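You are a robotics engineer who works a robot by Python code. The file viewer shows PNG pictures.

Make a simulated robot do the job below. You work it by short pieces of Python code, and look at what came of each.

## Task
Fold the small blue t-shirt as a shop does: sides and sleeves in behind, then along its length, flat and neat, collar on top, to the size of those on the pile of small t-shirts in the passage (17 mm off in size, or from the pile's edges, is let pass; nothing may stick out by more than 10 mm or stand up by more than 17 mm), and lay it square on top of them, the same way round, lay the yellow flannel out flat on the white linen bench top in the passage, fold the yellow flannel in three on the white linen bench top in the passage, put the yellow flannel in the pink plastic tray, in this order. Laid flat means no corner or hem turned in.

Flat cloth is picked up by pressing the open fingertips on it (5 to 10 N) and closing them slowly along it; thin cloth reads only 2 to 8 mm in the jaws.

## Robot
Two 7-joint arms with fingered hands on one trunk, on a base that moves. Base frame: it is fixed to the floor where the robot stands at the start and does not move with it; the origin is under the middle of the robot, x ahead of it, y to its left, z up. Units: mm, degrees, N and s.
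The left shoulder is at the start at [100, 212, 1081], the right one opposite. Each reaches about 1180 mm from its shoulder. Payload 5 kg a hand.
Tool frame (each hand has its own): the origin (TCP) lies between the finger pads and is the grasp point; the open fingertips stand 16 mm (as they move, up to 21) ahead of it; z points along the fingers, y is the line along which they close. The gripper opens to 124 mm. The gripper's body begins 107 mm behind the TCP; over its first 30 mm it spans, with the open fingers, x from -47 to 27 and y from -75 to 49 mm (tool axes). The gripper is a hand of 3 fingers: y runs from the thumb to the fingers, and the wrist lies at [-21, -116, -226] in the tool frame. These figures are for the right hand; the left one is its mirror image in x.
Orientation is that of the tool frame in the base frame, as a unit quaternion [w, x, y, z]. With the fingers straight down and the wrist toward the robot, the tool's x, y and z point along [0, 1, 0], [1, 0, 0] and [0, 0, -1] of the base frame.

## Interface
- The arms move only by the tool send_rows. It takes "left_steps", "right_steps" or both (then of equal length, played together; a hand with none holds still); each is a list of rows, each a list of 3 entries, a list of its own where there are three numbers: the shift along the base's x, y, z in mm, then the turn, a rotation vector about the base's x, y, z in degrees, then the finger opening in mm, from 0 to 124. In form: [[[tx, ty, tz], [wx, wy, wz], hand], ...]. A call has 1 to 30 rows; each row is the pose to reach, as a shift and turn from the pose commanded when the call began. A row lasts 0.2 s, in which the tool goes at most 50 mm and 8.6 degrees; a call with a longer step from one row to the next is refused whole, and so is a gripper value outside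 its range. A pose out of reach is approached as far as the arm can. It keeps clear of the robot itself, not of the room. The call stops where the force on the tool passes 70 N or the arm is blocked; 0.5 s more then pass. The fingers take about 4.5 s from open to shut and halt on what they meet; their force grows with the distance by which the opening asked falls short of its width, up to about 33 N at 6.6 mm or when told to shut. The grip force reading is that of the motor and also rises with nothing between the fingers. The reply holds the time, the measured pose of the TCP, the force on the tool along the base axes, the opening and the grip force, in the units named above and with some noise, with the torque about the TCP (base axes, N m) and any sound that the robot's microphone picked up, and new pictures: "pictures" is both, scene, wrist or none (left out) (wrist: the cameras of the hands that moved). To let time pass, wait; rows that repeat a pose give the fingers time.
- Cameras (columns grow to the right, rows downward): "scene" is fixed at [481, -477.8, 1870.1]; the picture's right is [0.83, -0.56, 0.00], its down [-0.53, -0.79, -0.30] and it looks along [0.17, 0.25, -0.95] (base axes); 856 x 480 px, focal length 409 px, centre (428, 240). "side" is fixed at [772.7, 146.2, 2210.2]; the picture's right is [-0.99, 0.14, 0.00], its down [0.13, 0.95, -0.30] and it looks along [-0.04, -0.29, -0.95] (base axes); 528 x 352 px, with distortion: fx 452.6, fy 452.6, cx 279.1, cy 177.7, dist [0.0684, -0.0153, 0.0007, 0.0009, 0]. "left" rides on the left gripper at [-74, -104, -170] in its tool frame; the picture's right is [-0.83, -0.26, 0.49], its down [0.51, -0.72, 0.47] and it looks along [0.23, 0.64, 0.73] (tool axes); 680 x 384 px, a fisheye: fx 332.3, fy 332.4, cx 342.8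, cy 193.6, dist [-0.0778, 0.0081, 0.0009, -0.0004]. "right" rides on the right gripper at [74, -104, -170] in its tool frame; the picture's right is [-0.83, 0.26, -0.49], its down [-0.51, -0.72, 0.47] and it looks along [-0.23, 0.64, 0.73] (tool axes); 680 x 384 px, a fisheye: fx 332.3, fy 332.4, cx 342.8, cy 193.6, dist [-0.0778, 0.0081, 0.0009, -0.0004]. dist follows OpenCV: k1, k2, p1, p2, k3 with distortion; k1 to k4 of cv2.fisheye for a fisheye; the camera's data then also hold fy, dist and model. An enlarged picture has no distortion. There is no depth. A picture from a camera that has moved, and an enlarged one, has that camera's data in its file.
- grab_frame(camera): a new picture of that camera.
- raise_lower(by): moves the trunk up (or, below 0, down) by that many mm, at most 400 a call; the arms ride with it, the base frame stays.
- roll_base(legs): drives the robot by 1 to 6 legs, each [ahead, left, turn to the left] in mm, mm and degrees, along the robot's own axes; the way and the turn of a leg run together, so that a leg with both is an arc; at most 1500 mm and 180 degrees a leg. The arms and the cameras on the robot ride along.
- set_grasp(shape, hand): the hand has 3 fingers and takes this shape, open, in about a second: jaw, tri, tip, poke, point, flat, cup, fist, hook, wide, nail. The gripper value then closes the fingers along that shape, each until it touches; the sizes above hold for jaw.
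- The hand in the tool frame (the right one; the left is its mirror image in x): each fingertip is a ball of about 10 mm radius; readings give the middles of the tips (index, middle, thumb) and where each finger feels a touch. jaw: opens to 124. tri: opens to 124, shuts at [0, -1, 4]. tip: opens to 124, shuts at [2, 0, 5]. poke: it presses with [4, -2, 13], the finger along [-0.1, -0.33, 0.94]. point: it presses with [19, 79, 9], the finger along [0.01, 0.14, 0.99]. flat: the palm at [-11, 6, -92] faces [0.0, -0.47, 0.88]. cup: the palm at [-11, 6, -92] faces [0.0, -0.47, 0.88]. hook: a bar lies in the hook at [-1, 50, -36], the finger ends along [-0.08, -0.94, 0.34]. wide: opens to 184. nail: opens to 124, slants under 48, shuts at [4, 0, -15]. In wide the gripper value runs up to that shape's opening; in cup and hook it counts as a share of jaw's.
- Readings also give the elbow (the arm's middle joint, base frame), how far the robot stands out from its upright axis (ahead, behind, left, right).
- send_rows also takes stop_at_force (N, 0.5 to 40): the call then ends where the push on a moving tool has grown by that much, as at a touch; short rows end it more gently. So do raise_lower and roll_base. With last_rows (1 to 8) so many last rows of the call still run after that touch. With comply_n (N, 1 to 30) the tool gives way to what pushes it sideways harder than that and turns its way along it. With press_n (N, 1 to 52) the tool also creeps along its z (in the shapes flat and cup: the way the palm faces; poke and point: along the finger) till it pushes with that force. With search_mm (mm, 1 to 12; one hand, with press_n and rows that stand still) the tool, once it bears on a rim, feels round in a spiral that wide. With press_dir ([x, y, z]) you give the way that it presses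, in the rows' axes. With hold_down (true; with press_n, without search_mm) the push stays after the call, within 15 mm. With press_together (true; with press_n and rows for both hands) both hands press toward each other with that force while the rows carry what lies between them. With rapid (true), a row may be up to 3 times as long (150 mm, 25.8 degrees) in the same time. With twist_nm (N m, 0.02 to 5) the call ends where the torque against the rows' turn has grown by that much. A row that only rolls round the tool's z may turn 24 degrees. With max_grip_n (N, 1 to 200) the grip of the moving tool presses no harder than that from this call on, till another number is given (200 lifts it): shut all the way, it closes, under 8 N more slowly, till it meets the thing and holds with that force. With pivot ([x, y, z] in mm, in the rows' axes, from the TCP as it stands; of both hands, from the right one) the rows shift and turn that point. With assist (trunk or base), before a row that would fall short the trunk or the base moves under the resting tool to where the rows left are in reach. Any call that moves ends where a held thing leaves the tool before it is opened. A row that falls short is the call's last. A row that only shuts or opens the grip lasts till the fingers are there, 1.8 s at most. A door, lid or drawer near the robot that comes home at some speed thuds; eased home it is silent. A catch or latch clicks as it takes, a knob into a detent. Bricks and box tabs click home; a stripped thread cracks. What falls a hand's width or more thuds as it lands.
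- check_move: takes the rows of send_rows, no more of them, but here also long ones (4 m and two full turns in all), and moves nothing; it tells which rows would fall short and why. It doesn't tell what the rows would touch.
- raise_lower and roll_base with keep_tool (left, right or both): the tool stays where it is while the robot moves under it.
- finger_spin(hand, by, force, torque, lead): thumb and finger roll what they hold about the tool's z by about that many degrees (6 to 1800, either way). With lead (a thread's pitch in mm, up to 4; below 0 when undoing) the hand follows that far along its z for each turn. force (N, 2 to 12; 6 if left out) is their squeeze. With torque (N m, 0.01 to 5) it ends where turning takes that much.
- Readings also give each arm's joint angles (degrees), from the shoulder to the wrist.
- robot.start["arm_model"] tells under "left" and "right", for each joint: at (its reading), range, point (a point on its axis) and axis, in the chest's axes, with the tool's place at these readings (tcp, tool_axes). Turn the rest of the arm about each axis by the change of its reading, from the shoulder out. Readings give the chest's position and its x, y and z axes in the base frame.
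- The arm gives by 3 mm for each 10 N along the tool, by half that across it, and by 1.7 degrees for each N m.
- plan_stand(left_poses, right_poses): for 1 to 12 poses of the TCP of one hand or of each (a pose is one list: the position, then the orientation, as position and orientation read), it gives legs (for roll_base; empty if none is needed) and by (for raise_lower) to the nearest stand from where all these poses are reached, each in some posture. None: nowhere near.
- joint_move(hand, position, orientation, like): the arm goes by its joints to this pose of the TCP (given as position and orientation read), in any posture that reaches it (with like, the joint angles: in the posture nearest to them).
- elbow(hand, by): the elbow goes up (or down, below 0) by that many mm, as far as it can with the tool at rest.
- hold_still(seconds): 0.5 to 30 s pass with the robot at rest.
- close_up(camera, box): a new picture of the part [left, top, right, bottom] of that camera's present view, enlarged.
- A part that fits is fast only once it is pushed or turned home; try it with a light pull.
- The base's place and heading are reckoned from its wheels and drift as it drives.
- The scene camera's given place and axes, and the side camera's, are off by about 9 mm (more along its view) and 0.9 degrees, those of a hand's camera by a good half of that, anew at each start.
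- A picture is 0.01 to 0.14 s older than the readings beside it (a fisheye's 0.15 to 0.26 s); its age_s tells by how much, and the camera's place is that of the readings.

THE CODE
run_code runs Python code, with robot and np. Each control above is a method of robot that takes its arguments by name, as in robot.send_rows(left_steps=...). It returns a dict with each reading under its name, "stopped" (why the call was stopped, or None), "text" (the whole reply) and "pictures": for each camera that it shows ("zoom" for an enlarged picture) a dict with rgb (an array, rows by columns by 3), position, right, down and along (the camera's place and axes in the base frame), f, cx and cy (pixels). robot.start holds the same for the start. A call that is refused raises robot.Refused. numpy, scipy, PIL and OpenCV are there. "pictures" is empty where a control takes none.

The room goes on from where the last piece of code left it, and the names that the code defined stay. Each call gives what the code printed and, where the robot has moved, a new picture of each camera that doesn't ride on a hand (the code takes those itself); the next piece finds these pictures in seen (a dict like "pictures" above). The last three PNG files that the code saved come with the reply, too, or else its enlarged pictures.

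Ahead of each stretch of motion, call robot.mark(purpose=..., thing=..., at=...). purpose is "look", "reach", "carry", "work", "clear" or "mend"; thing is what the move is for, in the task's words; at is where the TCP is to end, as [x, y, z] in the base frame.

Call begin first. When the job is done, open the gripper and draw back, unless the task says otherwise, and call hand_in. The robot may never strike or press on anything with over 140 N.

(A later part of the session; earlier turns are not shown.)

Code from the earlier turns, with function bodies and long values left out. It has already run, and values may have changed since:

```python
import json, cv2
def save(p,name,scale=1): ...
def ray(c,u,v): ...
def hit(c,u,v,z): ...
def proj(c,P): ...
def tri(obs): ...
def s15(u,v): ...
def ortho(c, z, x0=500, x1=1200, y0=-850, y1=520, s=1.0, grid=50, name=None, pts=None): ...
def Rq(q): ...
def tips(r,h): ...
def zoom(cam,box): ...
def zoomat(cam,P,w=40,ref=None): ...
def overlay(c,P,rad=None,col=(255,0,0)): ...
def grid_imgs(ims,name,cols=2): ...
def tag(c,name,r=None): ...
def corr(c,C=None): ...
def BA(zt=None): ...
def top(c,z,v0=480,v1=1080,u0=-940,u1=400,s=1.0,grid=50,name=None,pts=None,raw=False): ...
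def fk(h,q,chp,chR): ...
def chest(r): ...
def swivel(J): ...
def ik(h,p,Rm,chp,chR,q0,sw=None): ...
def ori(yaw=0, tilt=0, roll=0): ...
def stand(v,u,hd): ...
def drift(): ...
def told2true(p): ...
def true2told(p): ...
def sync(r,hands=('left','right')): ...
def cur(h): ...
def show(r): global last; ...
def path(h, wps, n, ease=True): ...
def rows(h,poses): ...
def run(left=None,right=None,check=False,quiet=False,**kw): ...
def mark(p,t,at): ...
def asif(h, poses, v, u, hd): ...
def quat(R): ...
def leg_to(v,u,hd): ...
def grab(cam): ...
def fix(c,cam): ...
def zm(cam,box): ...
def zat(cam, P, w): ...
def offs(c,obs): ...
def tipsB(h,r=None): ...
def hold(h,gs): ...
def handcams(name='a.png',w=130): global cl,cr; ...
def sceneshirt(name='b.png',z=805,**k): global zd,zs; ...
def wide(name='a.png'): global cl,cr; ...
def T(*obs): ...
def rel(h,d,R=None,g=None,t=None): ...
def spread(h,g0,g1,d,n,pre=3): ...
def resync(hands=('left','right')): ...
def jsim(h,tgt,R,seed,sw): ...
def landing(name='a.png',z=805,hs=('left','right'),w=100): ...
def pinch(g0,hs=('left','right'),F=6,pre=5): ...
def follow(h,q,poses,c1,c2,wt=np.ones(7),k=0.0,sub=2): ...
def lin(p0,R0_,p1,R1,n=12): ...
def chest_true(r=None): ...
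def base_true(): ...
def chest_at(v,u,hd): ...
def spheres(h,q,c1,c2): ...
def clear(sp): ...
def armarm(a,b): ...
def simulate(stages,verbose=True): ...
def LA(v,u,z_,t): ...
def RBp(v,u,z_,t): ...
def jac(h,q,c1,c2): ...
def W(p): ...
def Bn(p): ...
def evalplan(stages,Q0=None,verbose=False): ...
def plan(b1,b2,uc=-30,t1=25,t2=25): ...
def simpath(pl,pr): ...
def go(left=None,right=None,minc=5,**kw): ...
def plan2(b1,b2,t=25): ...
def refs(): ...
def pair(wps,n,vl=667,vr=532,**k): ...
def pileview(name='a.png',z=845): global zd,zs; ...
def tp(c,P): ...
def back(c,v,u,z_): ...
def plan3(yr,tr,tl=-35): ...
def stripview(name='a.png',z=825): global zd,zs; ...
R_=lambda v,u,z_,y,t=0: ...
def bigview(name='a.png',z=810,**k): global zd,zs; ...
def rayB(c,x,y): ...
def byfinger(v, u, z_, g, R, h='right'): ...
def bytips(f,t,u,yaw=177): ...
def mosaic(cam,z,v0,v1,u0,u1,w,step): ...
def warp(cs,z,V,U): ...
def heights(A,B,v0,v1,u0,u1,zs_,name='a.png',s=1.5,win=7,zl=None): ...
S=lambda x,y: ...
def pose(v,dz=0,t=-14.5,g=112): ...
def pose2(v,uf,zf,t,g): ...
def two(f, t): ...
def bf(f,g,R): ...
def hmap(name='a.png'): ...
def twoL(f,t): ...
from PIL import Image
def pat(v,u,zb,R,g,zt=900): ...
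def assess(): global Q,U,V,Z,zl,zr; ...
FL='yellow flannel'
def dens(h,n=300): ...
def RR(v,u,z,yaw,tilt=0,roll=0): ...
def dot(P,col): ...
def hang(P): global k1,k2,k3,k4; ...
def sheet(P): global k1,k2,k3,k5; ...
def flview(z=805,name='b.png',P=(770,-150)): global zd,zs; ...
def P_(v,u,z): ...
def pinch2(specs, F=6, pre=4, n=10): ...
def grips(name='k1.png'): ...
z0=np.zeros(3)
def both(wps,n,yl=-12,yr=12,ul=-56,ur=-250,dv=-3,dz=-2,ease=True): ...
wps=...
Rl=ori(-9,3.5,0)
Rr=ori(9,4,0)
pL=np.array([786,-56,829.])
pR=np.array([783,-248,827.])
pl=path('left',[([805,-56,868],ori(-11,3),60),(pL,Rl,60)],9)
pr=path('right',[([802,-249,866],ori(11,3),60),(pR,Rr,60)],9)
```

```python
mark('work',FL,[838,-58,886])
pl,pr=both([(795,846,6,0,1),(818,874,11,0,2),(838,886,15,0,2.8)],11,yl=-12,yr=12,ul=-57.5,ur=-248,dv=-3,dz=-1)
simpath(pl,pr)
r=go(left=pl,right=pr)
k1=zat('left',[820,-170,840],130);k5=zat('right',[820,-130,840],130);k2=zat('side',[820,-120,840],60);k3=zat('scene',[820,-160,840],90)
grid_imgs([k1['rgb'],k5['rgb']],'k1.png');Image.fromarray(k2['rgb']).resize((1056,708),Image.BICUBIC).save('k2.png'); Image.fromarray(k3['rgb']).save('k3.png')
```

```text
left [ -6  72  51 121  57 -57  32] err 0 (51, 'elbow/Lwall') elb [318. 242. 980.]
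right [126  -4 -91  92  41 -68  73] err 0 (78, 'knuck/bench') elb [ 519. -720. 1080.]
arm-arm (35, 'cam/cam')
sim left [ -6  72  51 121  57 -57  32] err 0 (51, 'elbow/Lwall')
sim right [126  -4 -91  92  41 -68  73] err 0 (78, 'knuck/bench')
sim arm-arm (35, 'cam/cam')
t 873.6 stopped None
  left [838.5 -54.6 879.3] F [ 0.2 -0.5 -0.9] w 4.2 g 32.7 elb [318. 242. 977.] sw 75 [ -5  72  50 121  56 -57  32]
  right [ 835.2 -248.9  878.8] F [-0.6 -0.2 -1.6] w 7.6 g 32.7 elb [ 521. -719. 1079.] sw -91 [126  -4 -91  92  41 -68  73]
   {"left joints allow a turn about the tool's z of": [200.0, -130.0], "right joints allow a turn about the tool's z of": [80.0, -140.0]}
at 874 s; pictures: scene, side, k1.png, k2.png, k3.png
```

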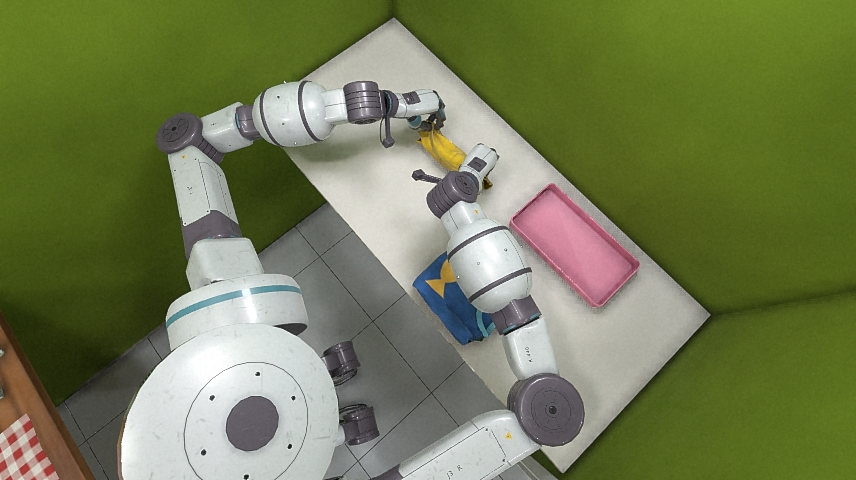

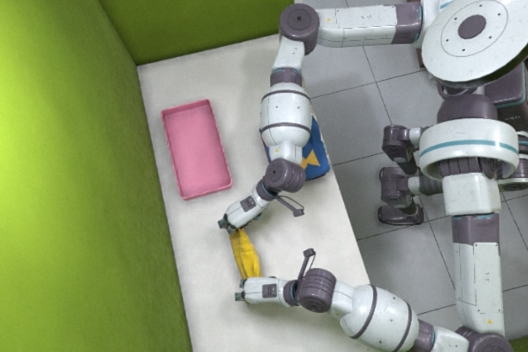

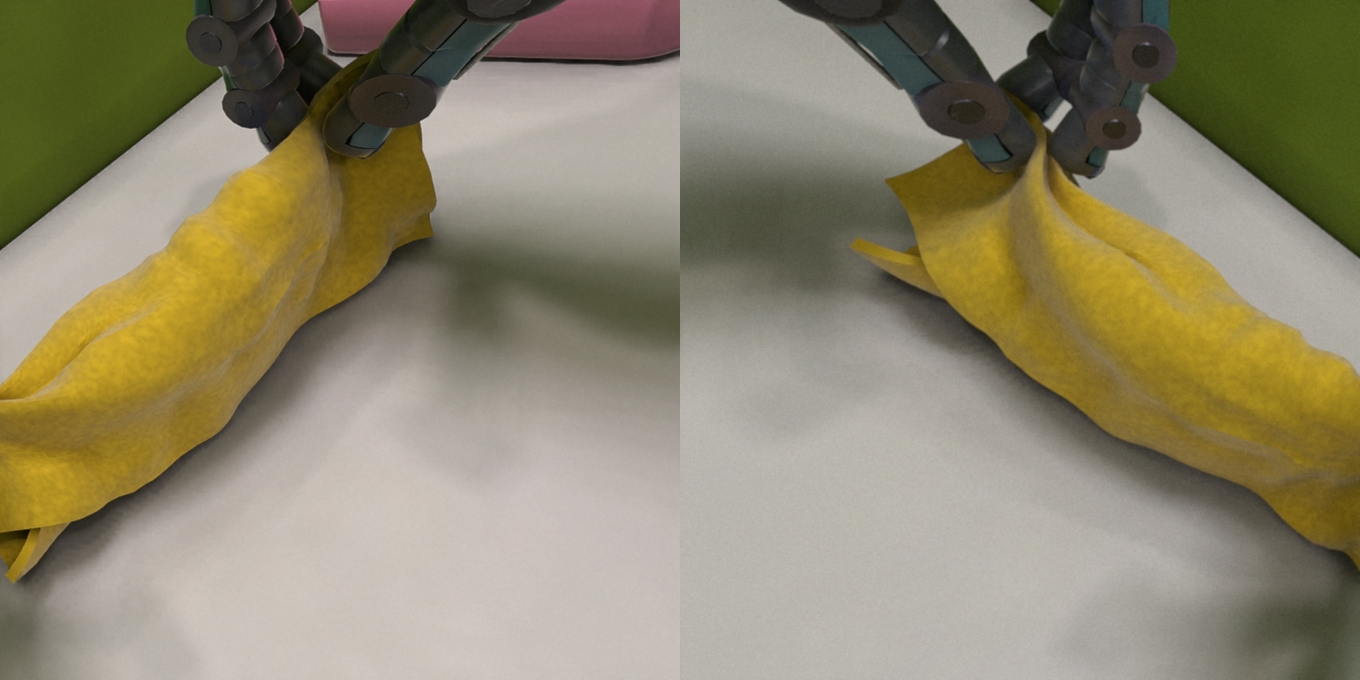

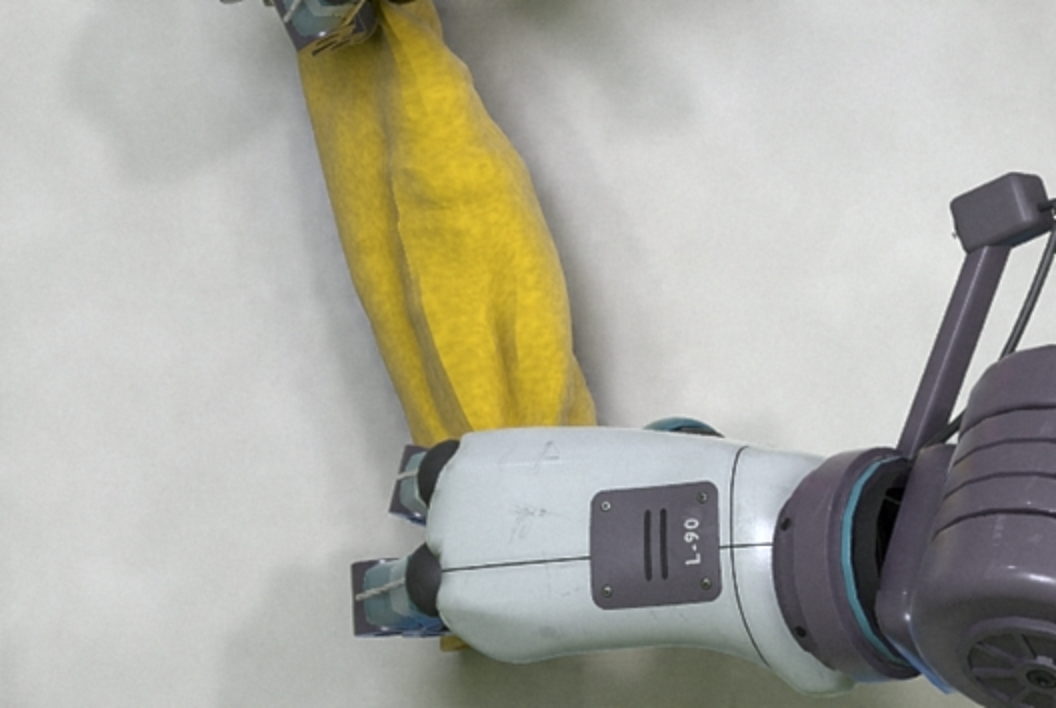

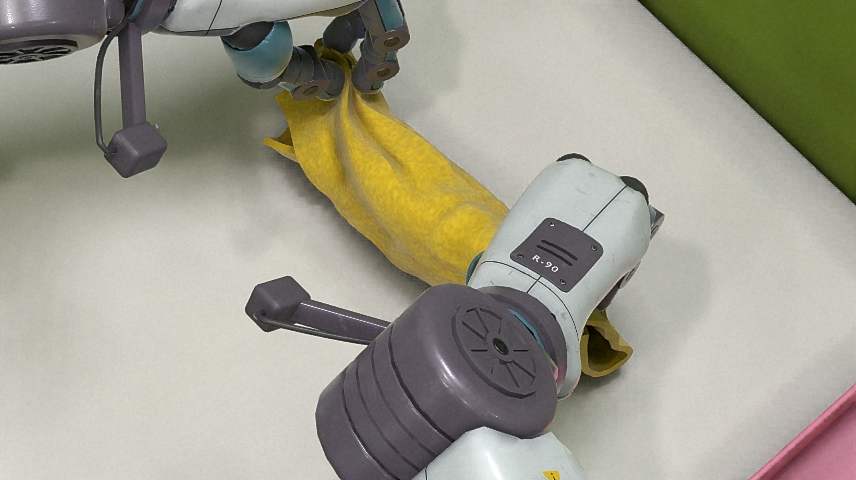

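```python
print('flap L corner',T((k1,12,577),(k5,853-680,245),(k3,266,142)))
print('near L corner',T((k5,886-680,179),(k3,279,97)))
hl=np.array([(0,531),(70,521),(130,492),(180,457),(217,432),(250,385),(300,325),(350,297),(385,265),(398,238),(430,213)],float)
hr=dens(np.array([(886,179),(910,220),(925,265),(950,302),(1003,355),(1060,395),(1115,437),(1180,460),(1255,492),(1290,530),(1345,550),(1360,570)],float)-[680,0],120)
hs=dens(np.array([(279,97),(292,135),(300,165),(335,205),(365,235),(400,268),(440,287)],float),60)
for a in hl:
    best=min(((np.sum(np.abs(e)),tuple(P)) for P,e in (T((k1,*a),(k5,*b)) for b in hr) if 790<P[2]<885),default=None)
    print(a,None if best is None else (np.round(best[1]),round(best[0],1)))
for z in (805,815,825): print(z,[Bn(hit(corr(k1),x,y,z)).round() for x,y in((432,237),(217,432),(130,492))],[Bn(hit(corr(k3),x,y,z)).round() for x,y in((633,352),(585,375),(600,312))])
z1=zat('scene',[840,-275,830],72);z2=zat('left',[825,-265,830],57);z3=zat('right',[815,-35,830],57);z4=zat('side',[835,-25,830],44)
grid_imgs([z1['rgb'],cv2.resize(z4['rgb'],None,fx=1.6,fy=1.6),z2['rgb'],z3['rgb']],'k1.png')
```

```text
flap L corner (array([792.6, -42.5, 830.6]), [1.9, 3.2, 1.3])
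near L corner (array([814. , -27.7, 840.1]), [2.7, 2.7])
[  0. 531.] (array([795., -53., 858.]), np.float64(0.0))
[ 70. 521.] (array([786., -76., 853.]), np.float64(0.0))
[130. 492.] (array([773., -99., 868.]), np.float64(0.2))
[180. 457.] (array([ 762., -115.,  884.]), np.float64(1.0))
[217. 432.] (array([ 761., -127.,  883.]), np.float64(2.4))
[250. 385.] (array([ 822., -172.,  795.]), np.float64(4.6))
[300. 325.] (array([ 829., -208.,  798.]), np.float64(5.0))
[350. 297.] (array([ 801., -207.,  838.]), np.float64(2.0))
[385. 265.] (array([ 836., -259.,  791.]), np.float64(1.6))
[398. 238.] (array([ 778., -207.,  878.]), np.float64(7.0))
[430. 213.] (array([ 802., -246.,  845.]), np.float64(6.6))
805 [array([ 825., -270.,  805.]), array([ 810., -144.,  805.]), array([810., -99., 805.])] [array([ 876., -282.,  805.]), array([ 844., -274.,  805.]), array([ 879., -250.,  805.])]
815 [array([ 818., -262.,  815.]), array([ 804., -142.,  815.]), array([804., -99., 815.])] [array([ 872., -285.,  815.]), array([ 840., -277.,  815.]), array([ 875., -253.,  815.])]
825 [array([ 811., -254.,  825.]), array([ 798., -140.,  825.]), array([798., -99., 825.])] [array([ 867., -287.,  825.]), array([ 836., -279.,  825.]), array([ 870., -256.,  825.])]
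at 874 s; pictures: k1.png
```

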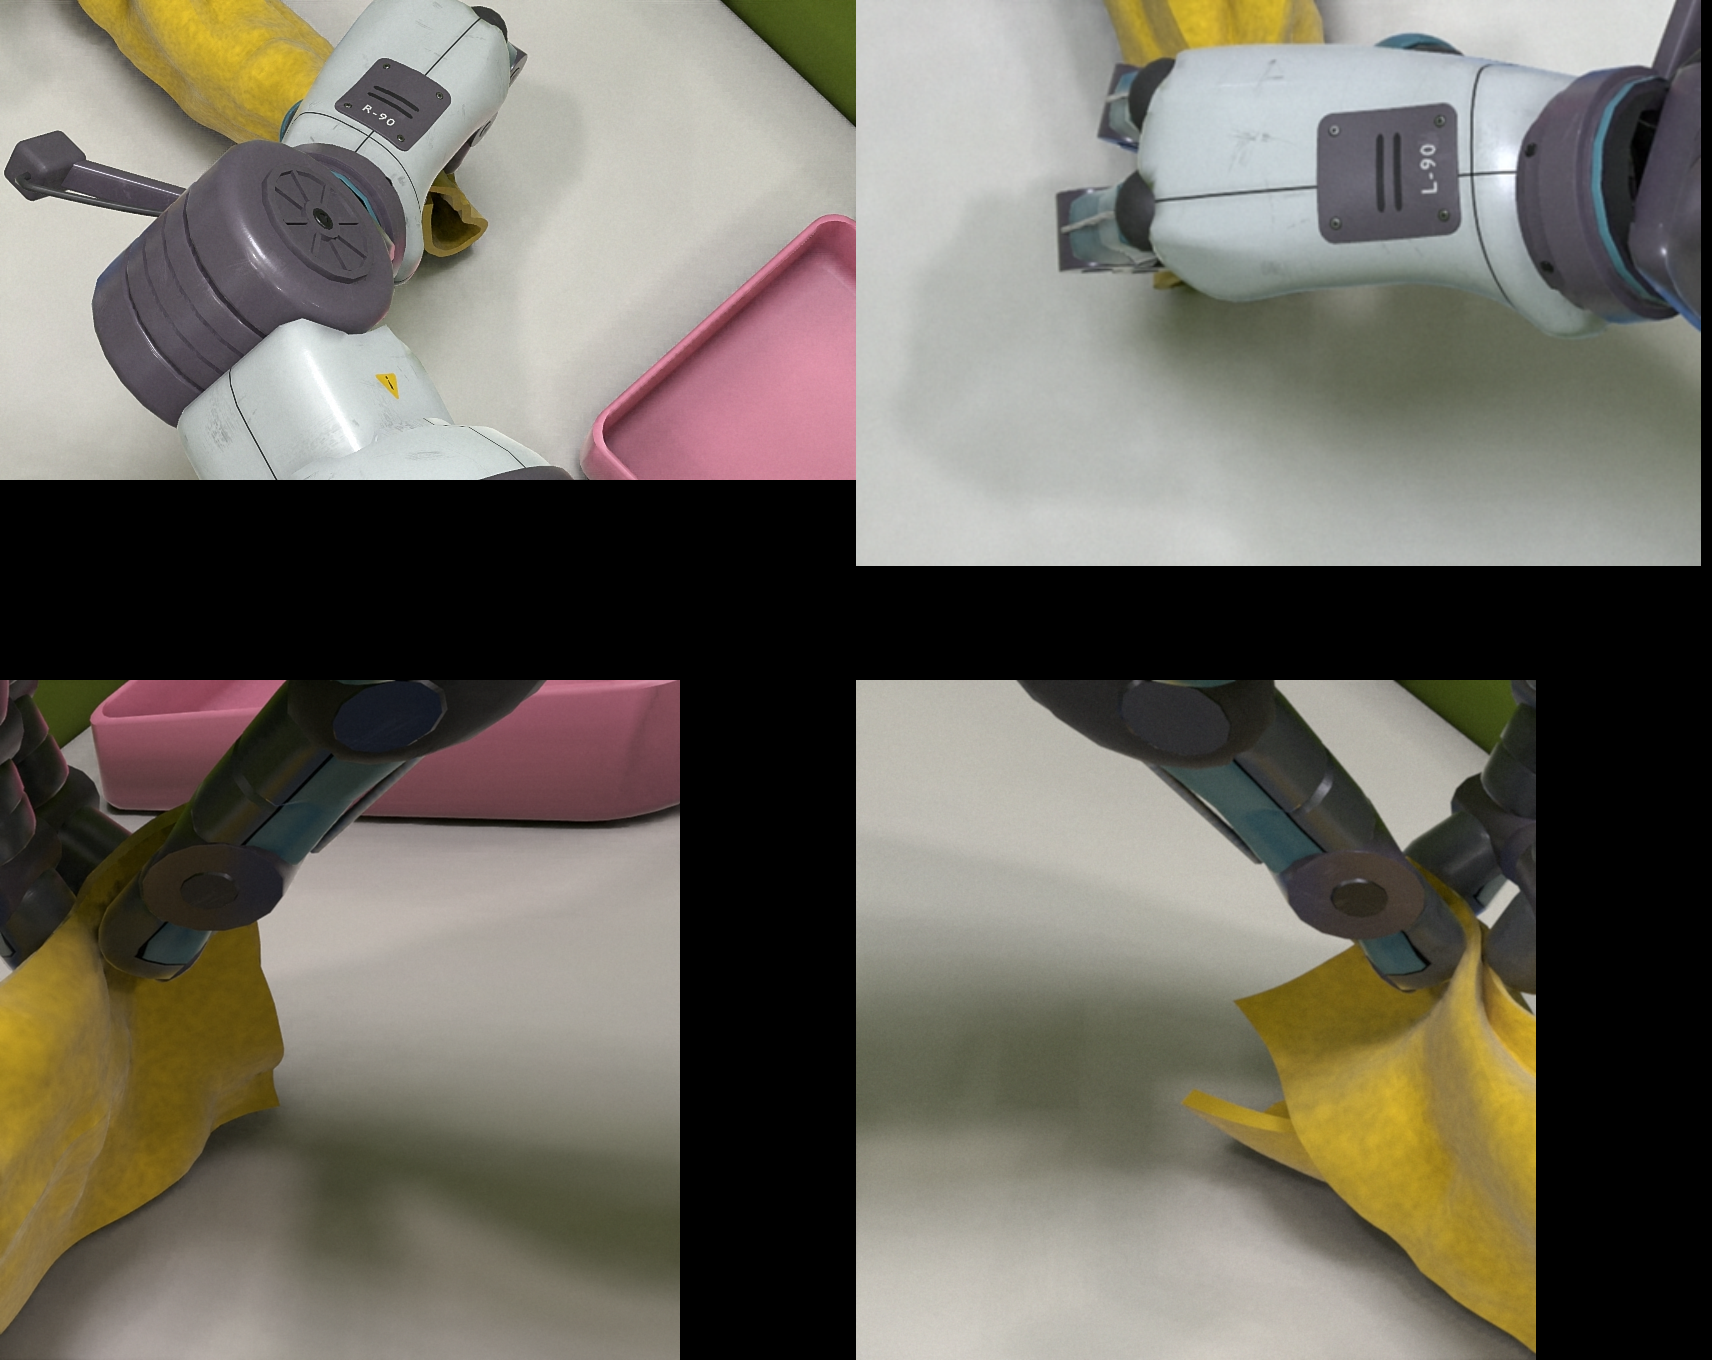

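```python
mark('mend',FL,[790,-57,826])
pl,pr=both([(820,868,11,0,0.8),(800,845,6,0,1.7),(790,827,3.5,0,2.5),(790,825,3.5,14,3.0),(790,825,3.5,34,3.8),(790,825,3.5,56,4.6),(786,842,3,56,5.1),(778,862,2,56,5.6)],28,yl=-10,yr=10,ul=-57,ur=-248,dv=-3,dz=-2,ease=False)
r=go(left=pl,right=pr)
flview(P=(780,-150))
z1=zat('scene',[810,-275,815],72);z2=zat('left',[790,-200,815],110);z3=zat('right',[790,-100,815],110);z4=zat('side',[810,-25,815],44)
grid_imgs([z1['rgb'],cv2.resize(z4['rgb'],None,fx=1.6,fy=1.6),z2['rgb'],z3['rgb']],'k1.png')
```

```text
sim left [ -7  72  53 125  63 -71  33] err 0 (51, 'elbow/Lwall')
sim right [126  -4 -90  94  53 -76  72] err 0 (80, 'knuck/bench')
sim arm-arm (35, 'cam/cam')
t 882.0 stopped None
  left [777.8 -57.  862.7] F [-0.4  0.3 -0.7] w 53.8 g 0.0 elb [317. 244. 984.] sw 75 [ -8  72  54 124  63 -71  33]
  right [ 774.6 -247.8  860.9] F [-0.9 -0.7 -1.5] w 56.8 g 0.1 elb [ 523. -711. 1079.] sw -89 [126  -4 -90  94  54 -76  71]
   {"left joints allow a turn about the tool's z of": [210.0, -130.0], "right joints allow a turn about the tool's z of": [70.0, -140.0]}
at 882 s; pictures: scene, side, b.png, k1.png
```

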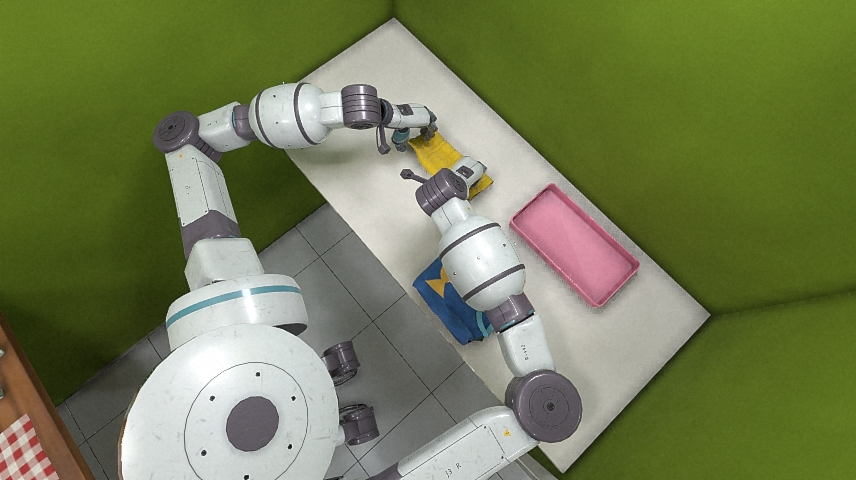

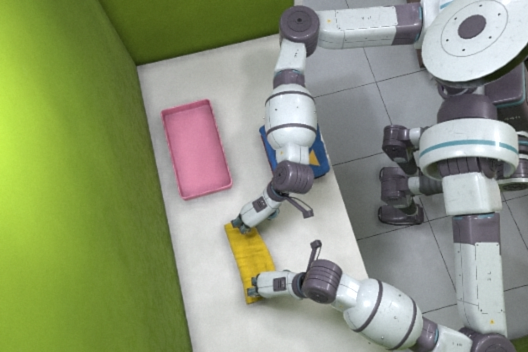

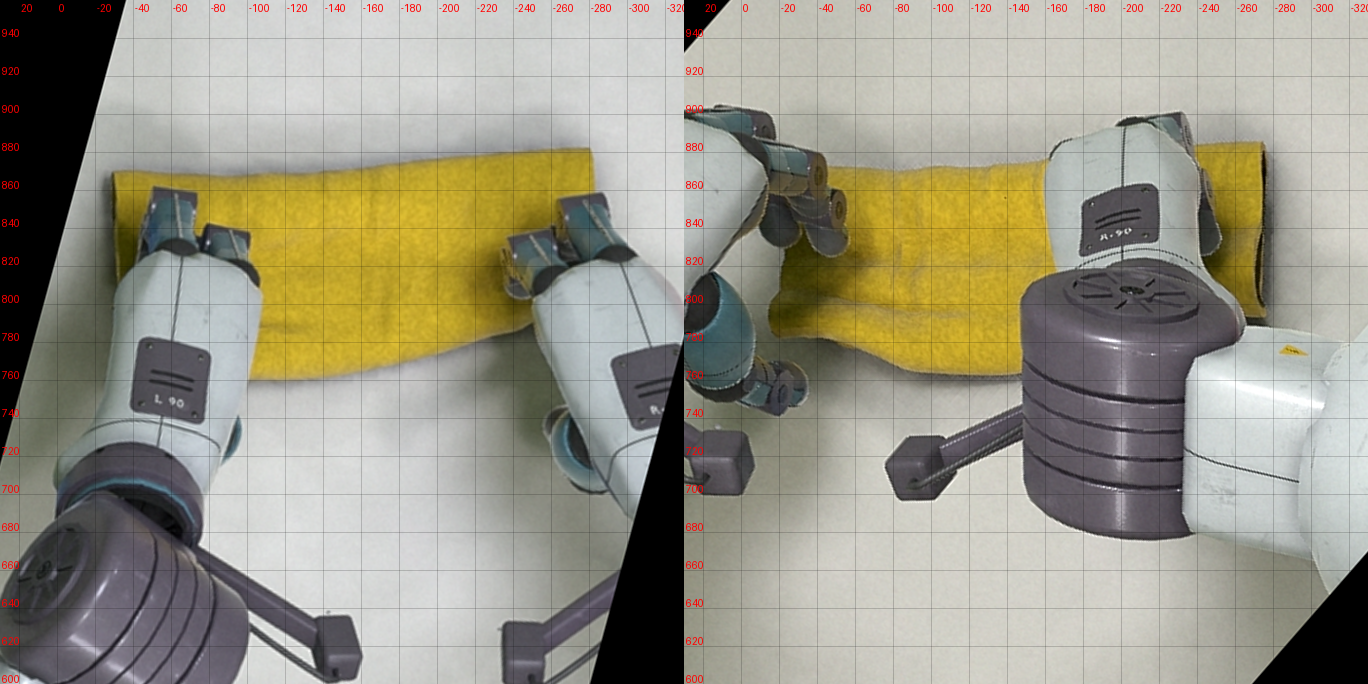

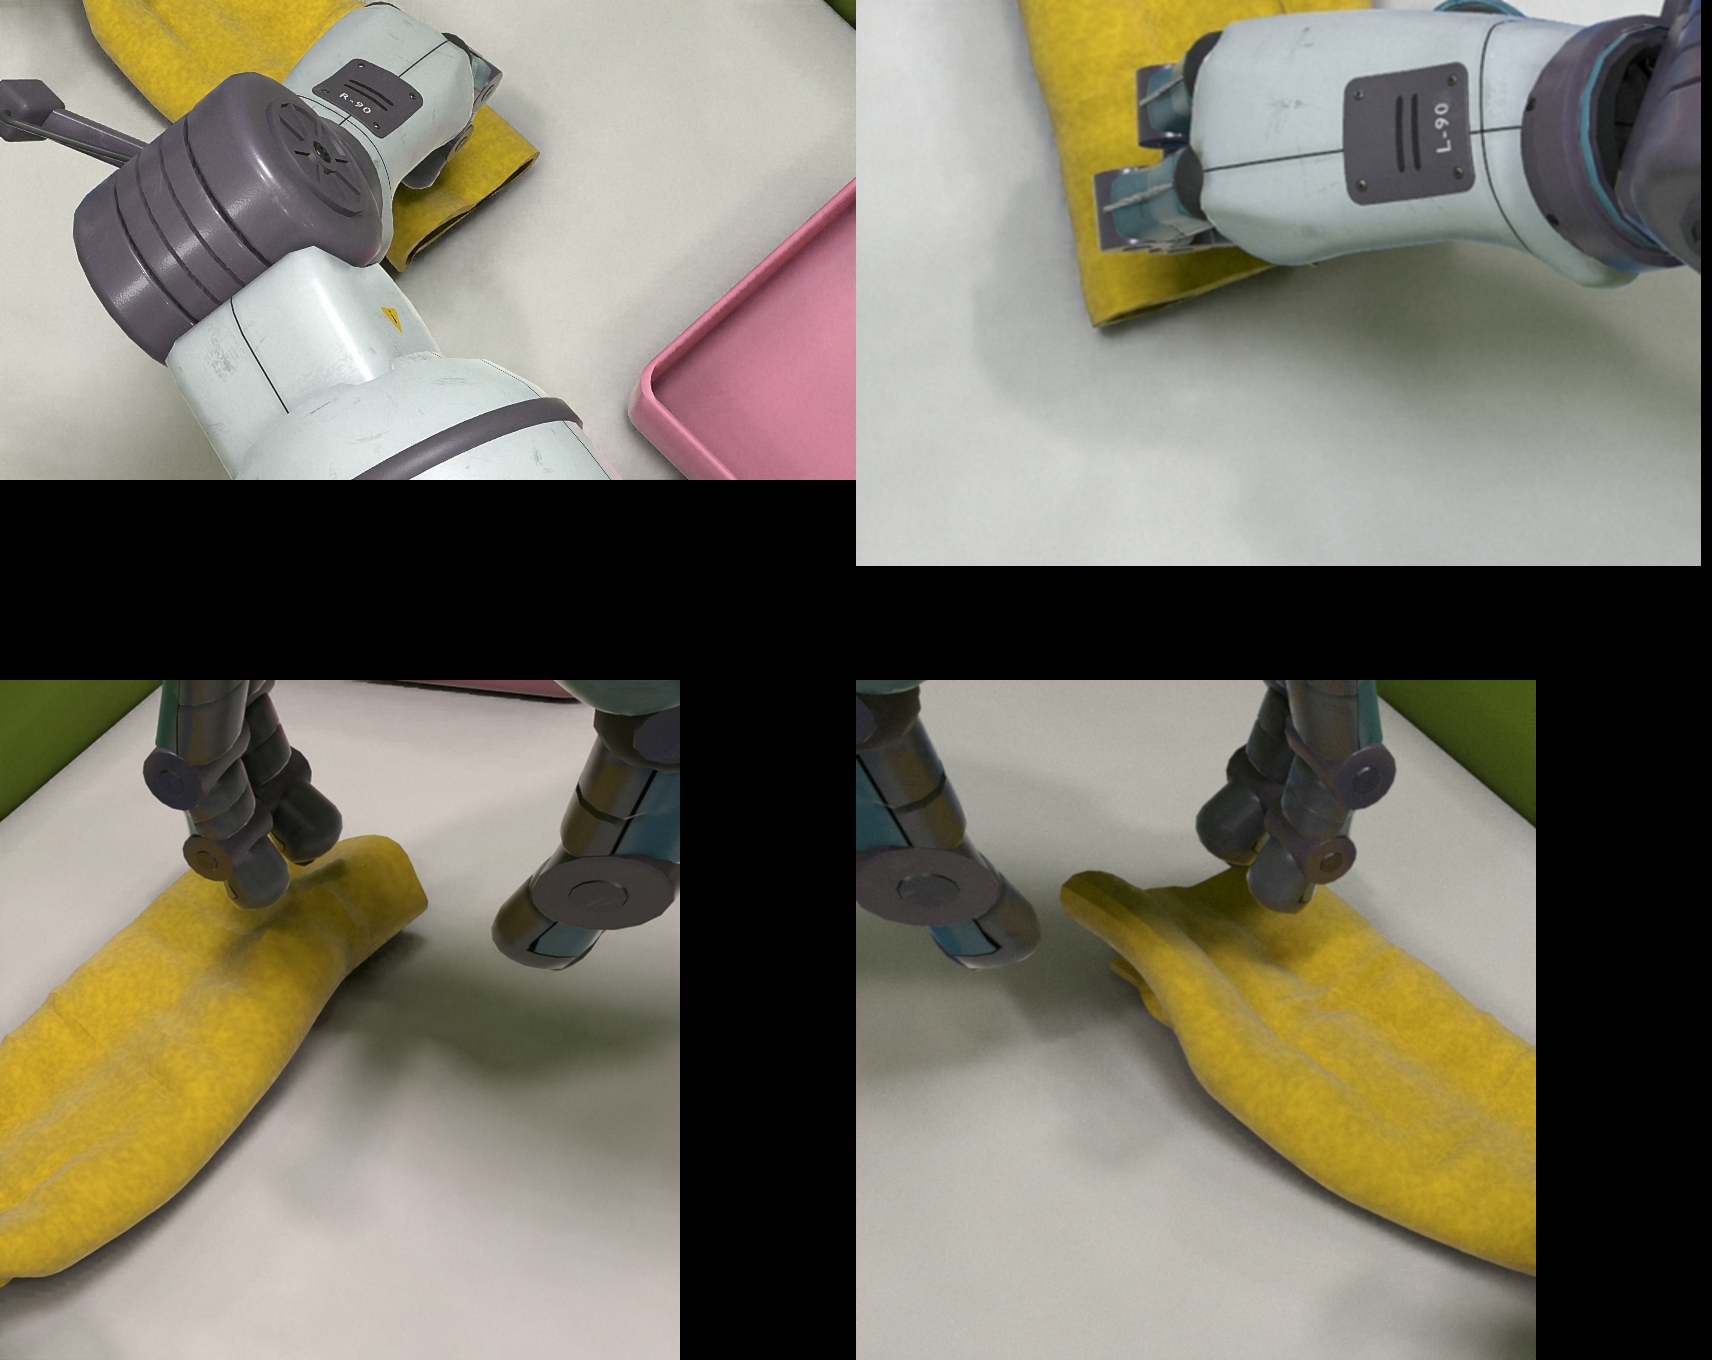

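```python
mark('look',FL,[850,70,860])
pl=path('left',[([800,0,885],ori(-35,2),50),([860,75,860],ori(-85,12),50)],14);pr=path('right',[([790,-280,895],ori(35,2),50),([800,-335,905],ori(70,8),50)],14)
simpath(pl,pr)
r=go(left=pl,right=pr)
flview(z=812,P=(820,-150))
z1=zat('right',[830,-270,815],70);z2=zat('left',[825,-35,815],70);z3=zat('scene',[830,-240,815],72);z4=zat('side',[820,-50,815],44)
grid_imgs([z2['rgb'],z1['rgb'],cv2.resize(z4['rgb'],None,fx=1.6,fy=1.6),z3['rgb']],'k1.png')
```

```text
left [ -3  92  34  69 143 -82 -89] err 0 (27, 'barrel/Lwall') elb [ 426.  215. 1092.]
right [120   8 -78  85  95 -58 -19] err 0 (30, 'elbow/Rwall') elb [ 486. -811. 1034.]
arm-arm (59, 'cam/cam')
sim left [ -3  92  34  69 143 -82 -89] err 0 (27, 'barrel/Lwall')
sim right [120   8 -78  85  95 -58 -19] err 0 (30, 'elbow/Rwall')
sim arm-arm (59, 'cam/cam')
t 885.4 stopped None
  left [860.7  75.  860. ] F [-0.4  0.3 -0.3] w 50.0 g 0.0 elb [ 426.  215. 1091.] sw 95 [ -1  92  32  70 142 -81 -89]
  right [ 800.1 -335.1  904.7] F [-0.7 -0.6 -1.4] w 51.1 g 0.1 elb [ 488. -807. 1031.] sw -76 [119   8 -77  85  94 -59 -18]
   {"left joints allow a turn about the tool's z of": [90.0, -240.0], "right joints allow a turn about the tool's z of": [190.0, -140.0]}
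at 885 s; pictures: scene, side, b.png, k1.png
```

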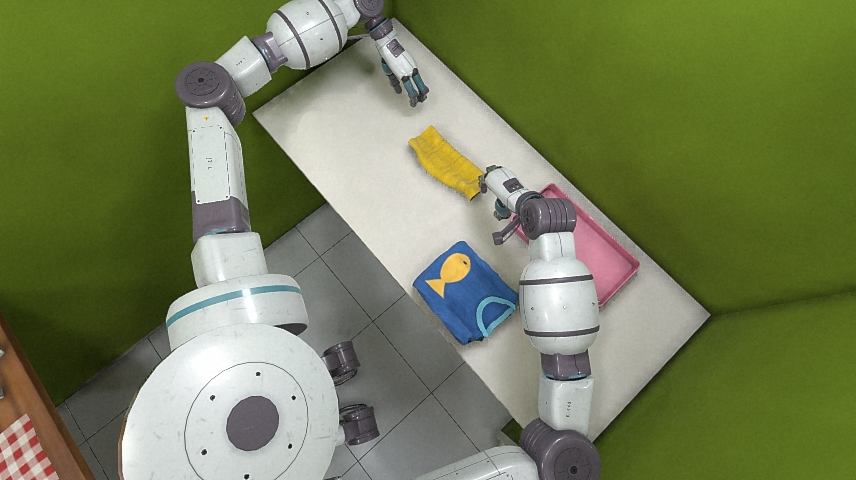

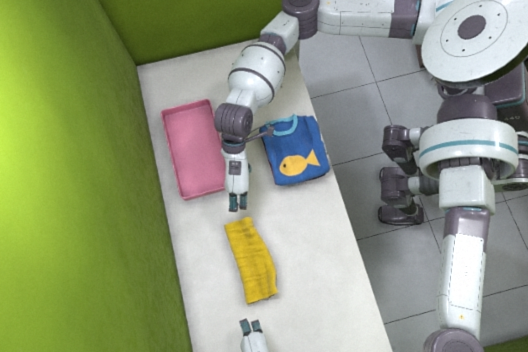

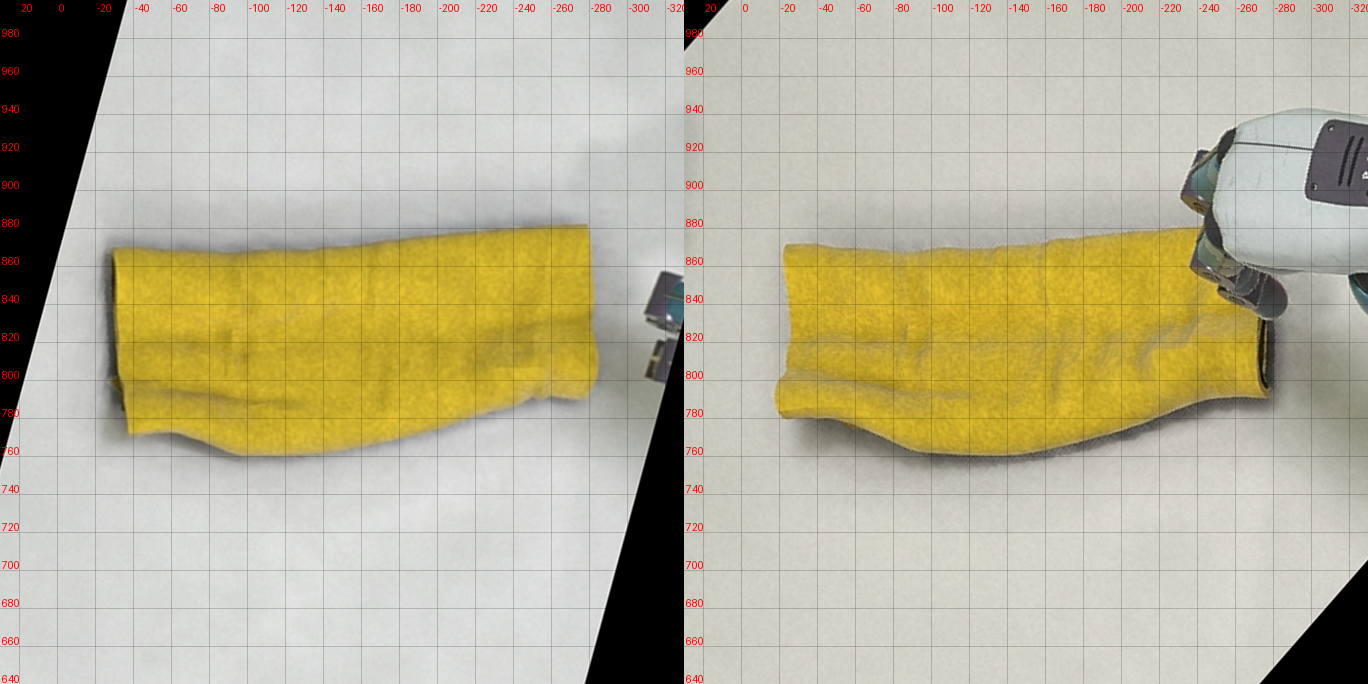

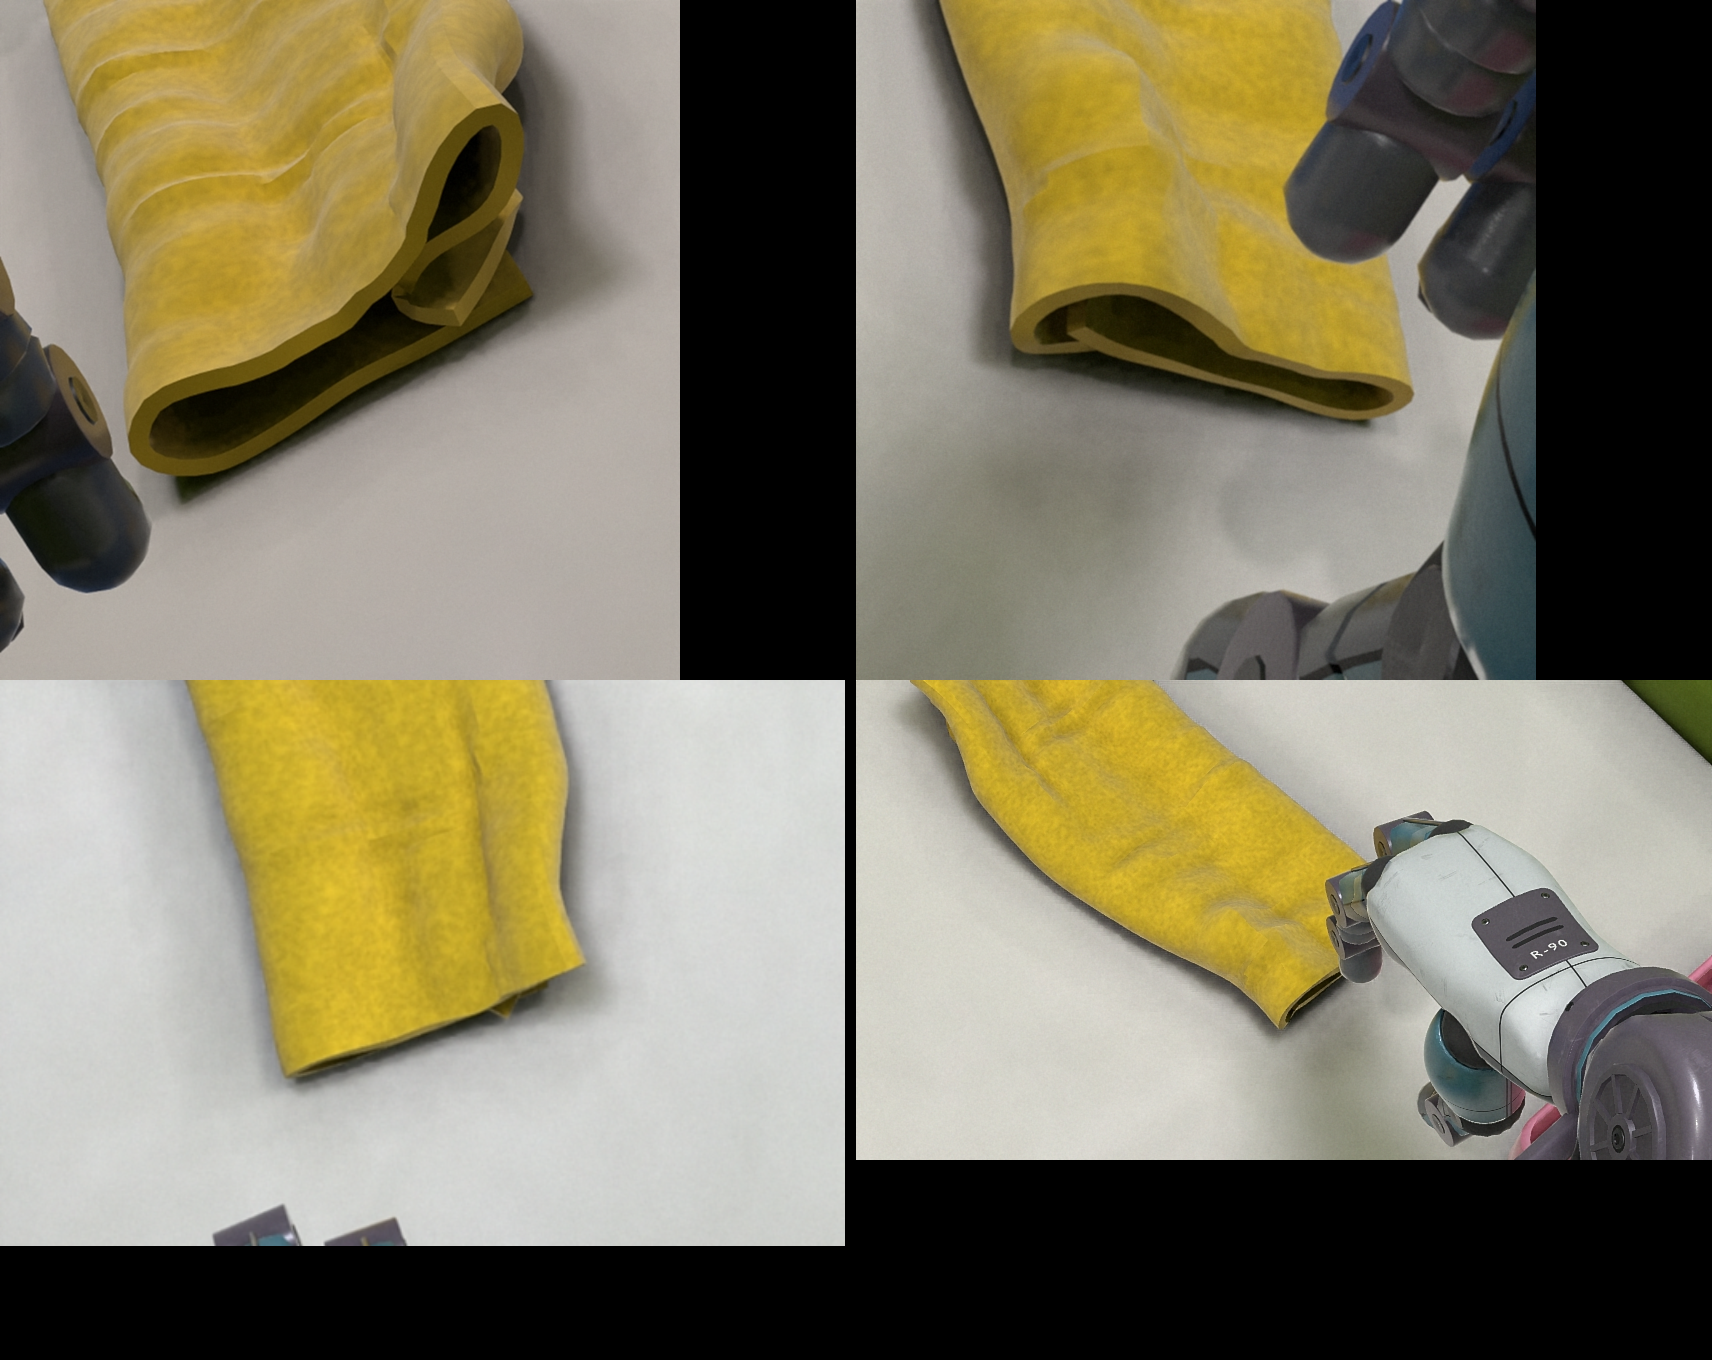

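```python
Rl=ori(-9,-0.5,0);Rr=ori(9,2.2,0)
pL=np.array([851,-58,846.]);pR=np.array([862,-247,846.])
pl=path('left',[([856,-10,872],ori(-40,4),46),(pL,Rl,46)],14);pr=path('right',[([842,-275,885],ori(32,4),46),(pR,Rr,46)],14)
simpath(pl,pr)
mark('mend',FL,[840,-58,818])
r=go(left=pl,right=pr)
landing('k1.png',815,w=80);print(tipsB('left').round(),tipsB('right').round())
```

```text
left [ -6  83  45 113  66 -63  35] err 0 (30, 'barrel/Lwall') elb [ 380.  234. 1041.]
right [125  -9 -90  78  54 -69  63] err 0 (34, 'elbow/Rwall') elb [ 529. -676. 1071.]
arm-arm (28, 'cam/cam')
sim left [ -6  83  45 113  66 -63  35] err 0 (30, 'barrel/Lwall')
sim right [125  -9 -90  78  54 -69  63] err 0 (34, 'elbow/Rwall')
sim arm-arm (28, 'cam/cam')
t 888.6 stopped None
  left [851.3 -58.3 845.3] F [-0.5  0.6 -0.3] w 45.2 g 0.1 elb [ 382.  234. 1042.] sw 85 [ -6  83  45 113  66 -64  35]
  right [ 862.6 -247.4  845.4] F [-1.1 -0.8 -1.2] w 47.1 g 0.0 elb [ 530. -673. 1076.] sw -90 [126  -9 -91  78  56 -69  63]
   {"left joints allow a turn about the tool's z of": [200.0, -140.0], "right joints allow a turn about the tool's z of": [50.0, -100.0]}
[[882. -73. 840.]
 [885. -47. 840.]
 [818. -53. 841.]] [[ 894. -234.  841.]
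 [ 897. -259.  841.]
 [ 829. -252.  842.]]
at 889 s; pictures: scene, side, k1.png
```

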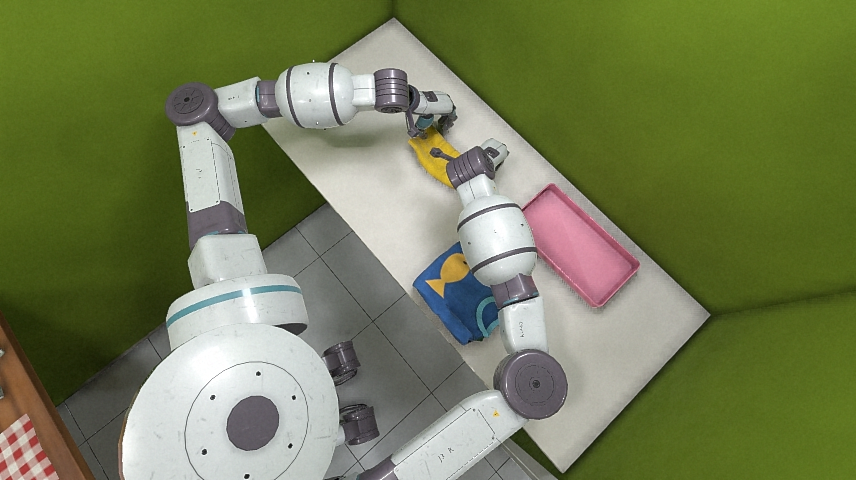

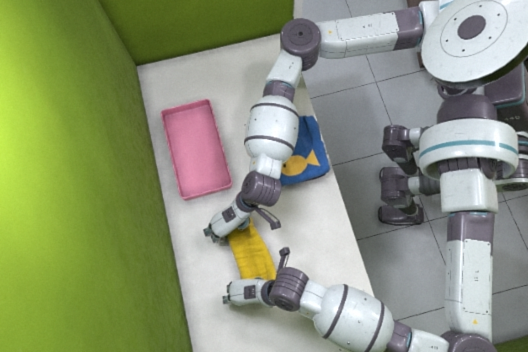

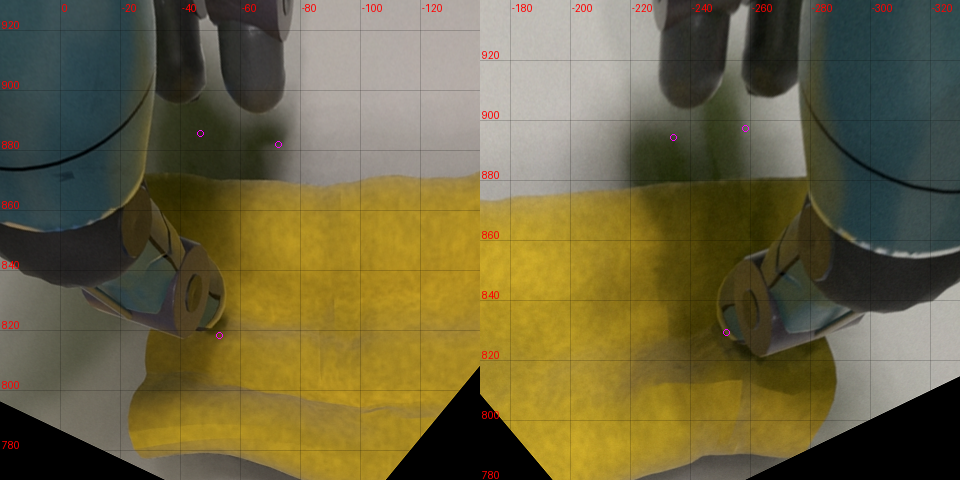

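```python
pL=np.array([855,-58,826.]);pR=np.array([865,-247,827.])
go(left=path('left',[(pL,Rl,46)],3),right=path('right',[(pR,Rr,46)],3),quiet=True)
r=pinch2({'left':(pL,Rl,46.,np.array([-15,2,0])),'right':(pR,Rr,46.,np.array([-17,-2,0]))},F=5,pre=4,n=11)
grips()
```

```text
sim left [ -7  83  44 113  65 -61  35] err 0 (61, 'elbow/Lwall')
sim right [124  -9 -92  78  54 -68  64] err 0 (84, 'knuck/bench')
sim arm-arm (28, 'cam/cam')
t 893.6 stopped None
  left [840.3 -55.8 817.8] F [1.  1.3 4.8] w 6.8 g 32.8 elb [ 370.  236. 1029.] sw 85 [ -7  81  43 114  64 -62  36]
  right [ 848.6 -248.5  818.9] F [ 0.2 -1.1  6. ] w 4.0 g 32.6 elb [ 528. -681. 1057.] sw -89 [123  -8 -92  80  53 -69  65]
   {'left_mean force': [0.64, 0.36, 4.24], 'right_mean force': [0.62, -0.89, 5.78], "left joints allow a turn about the tool's z of": [200.0, -140.0], "right joints allow a turn about the tool's z of": [60.0, -110.0]}
at 894 s; pictures: scene, side, k1.png
```

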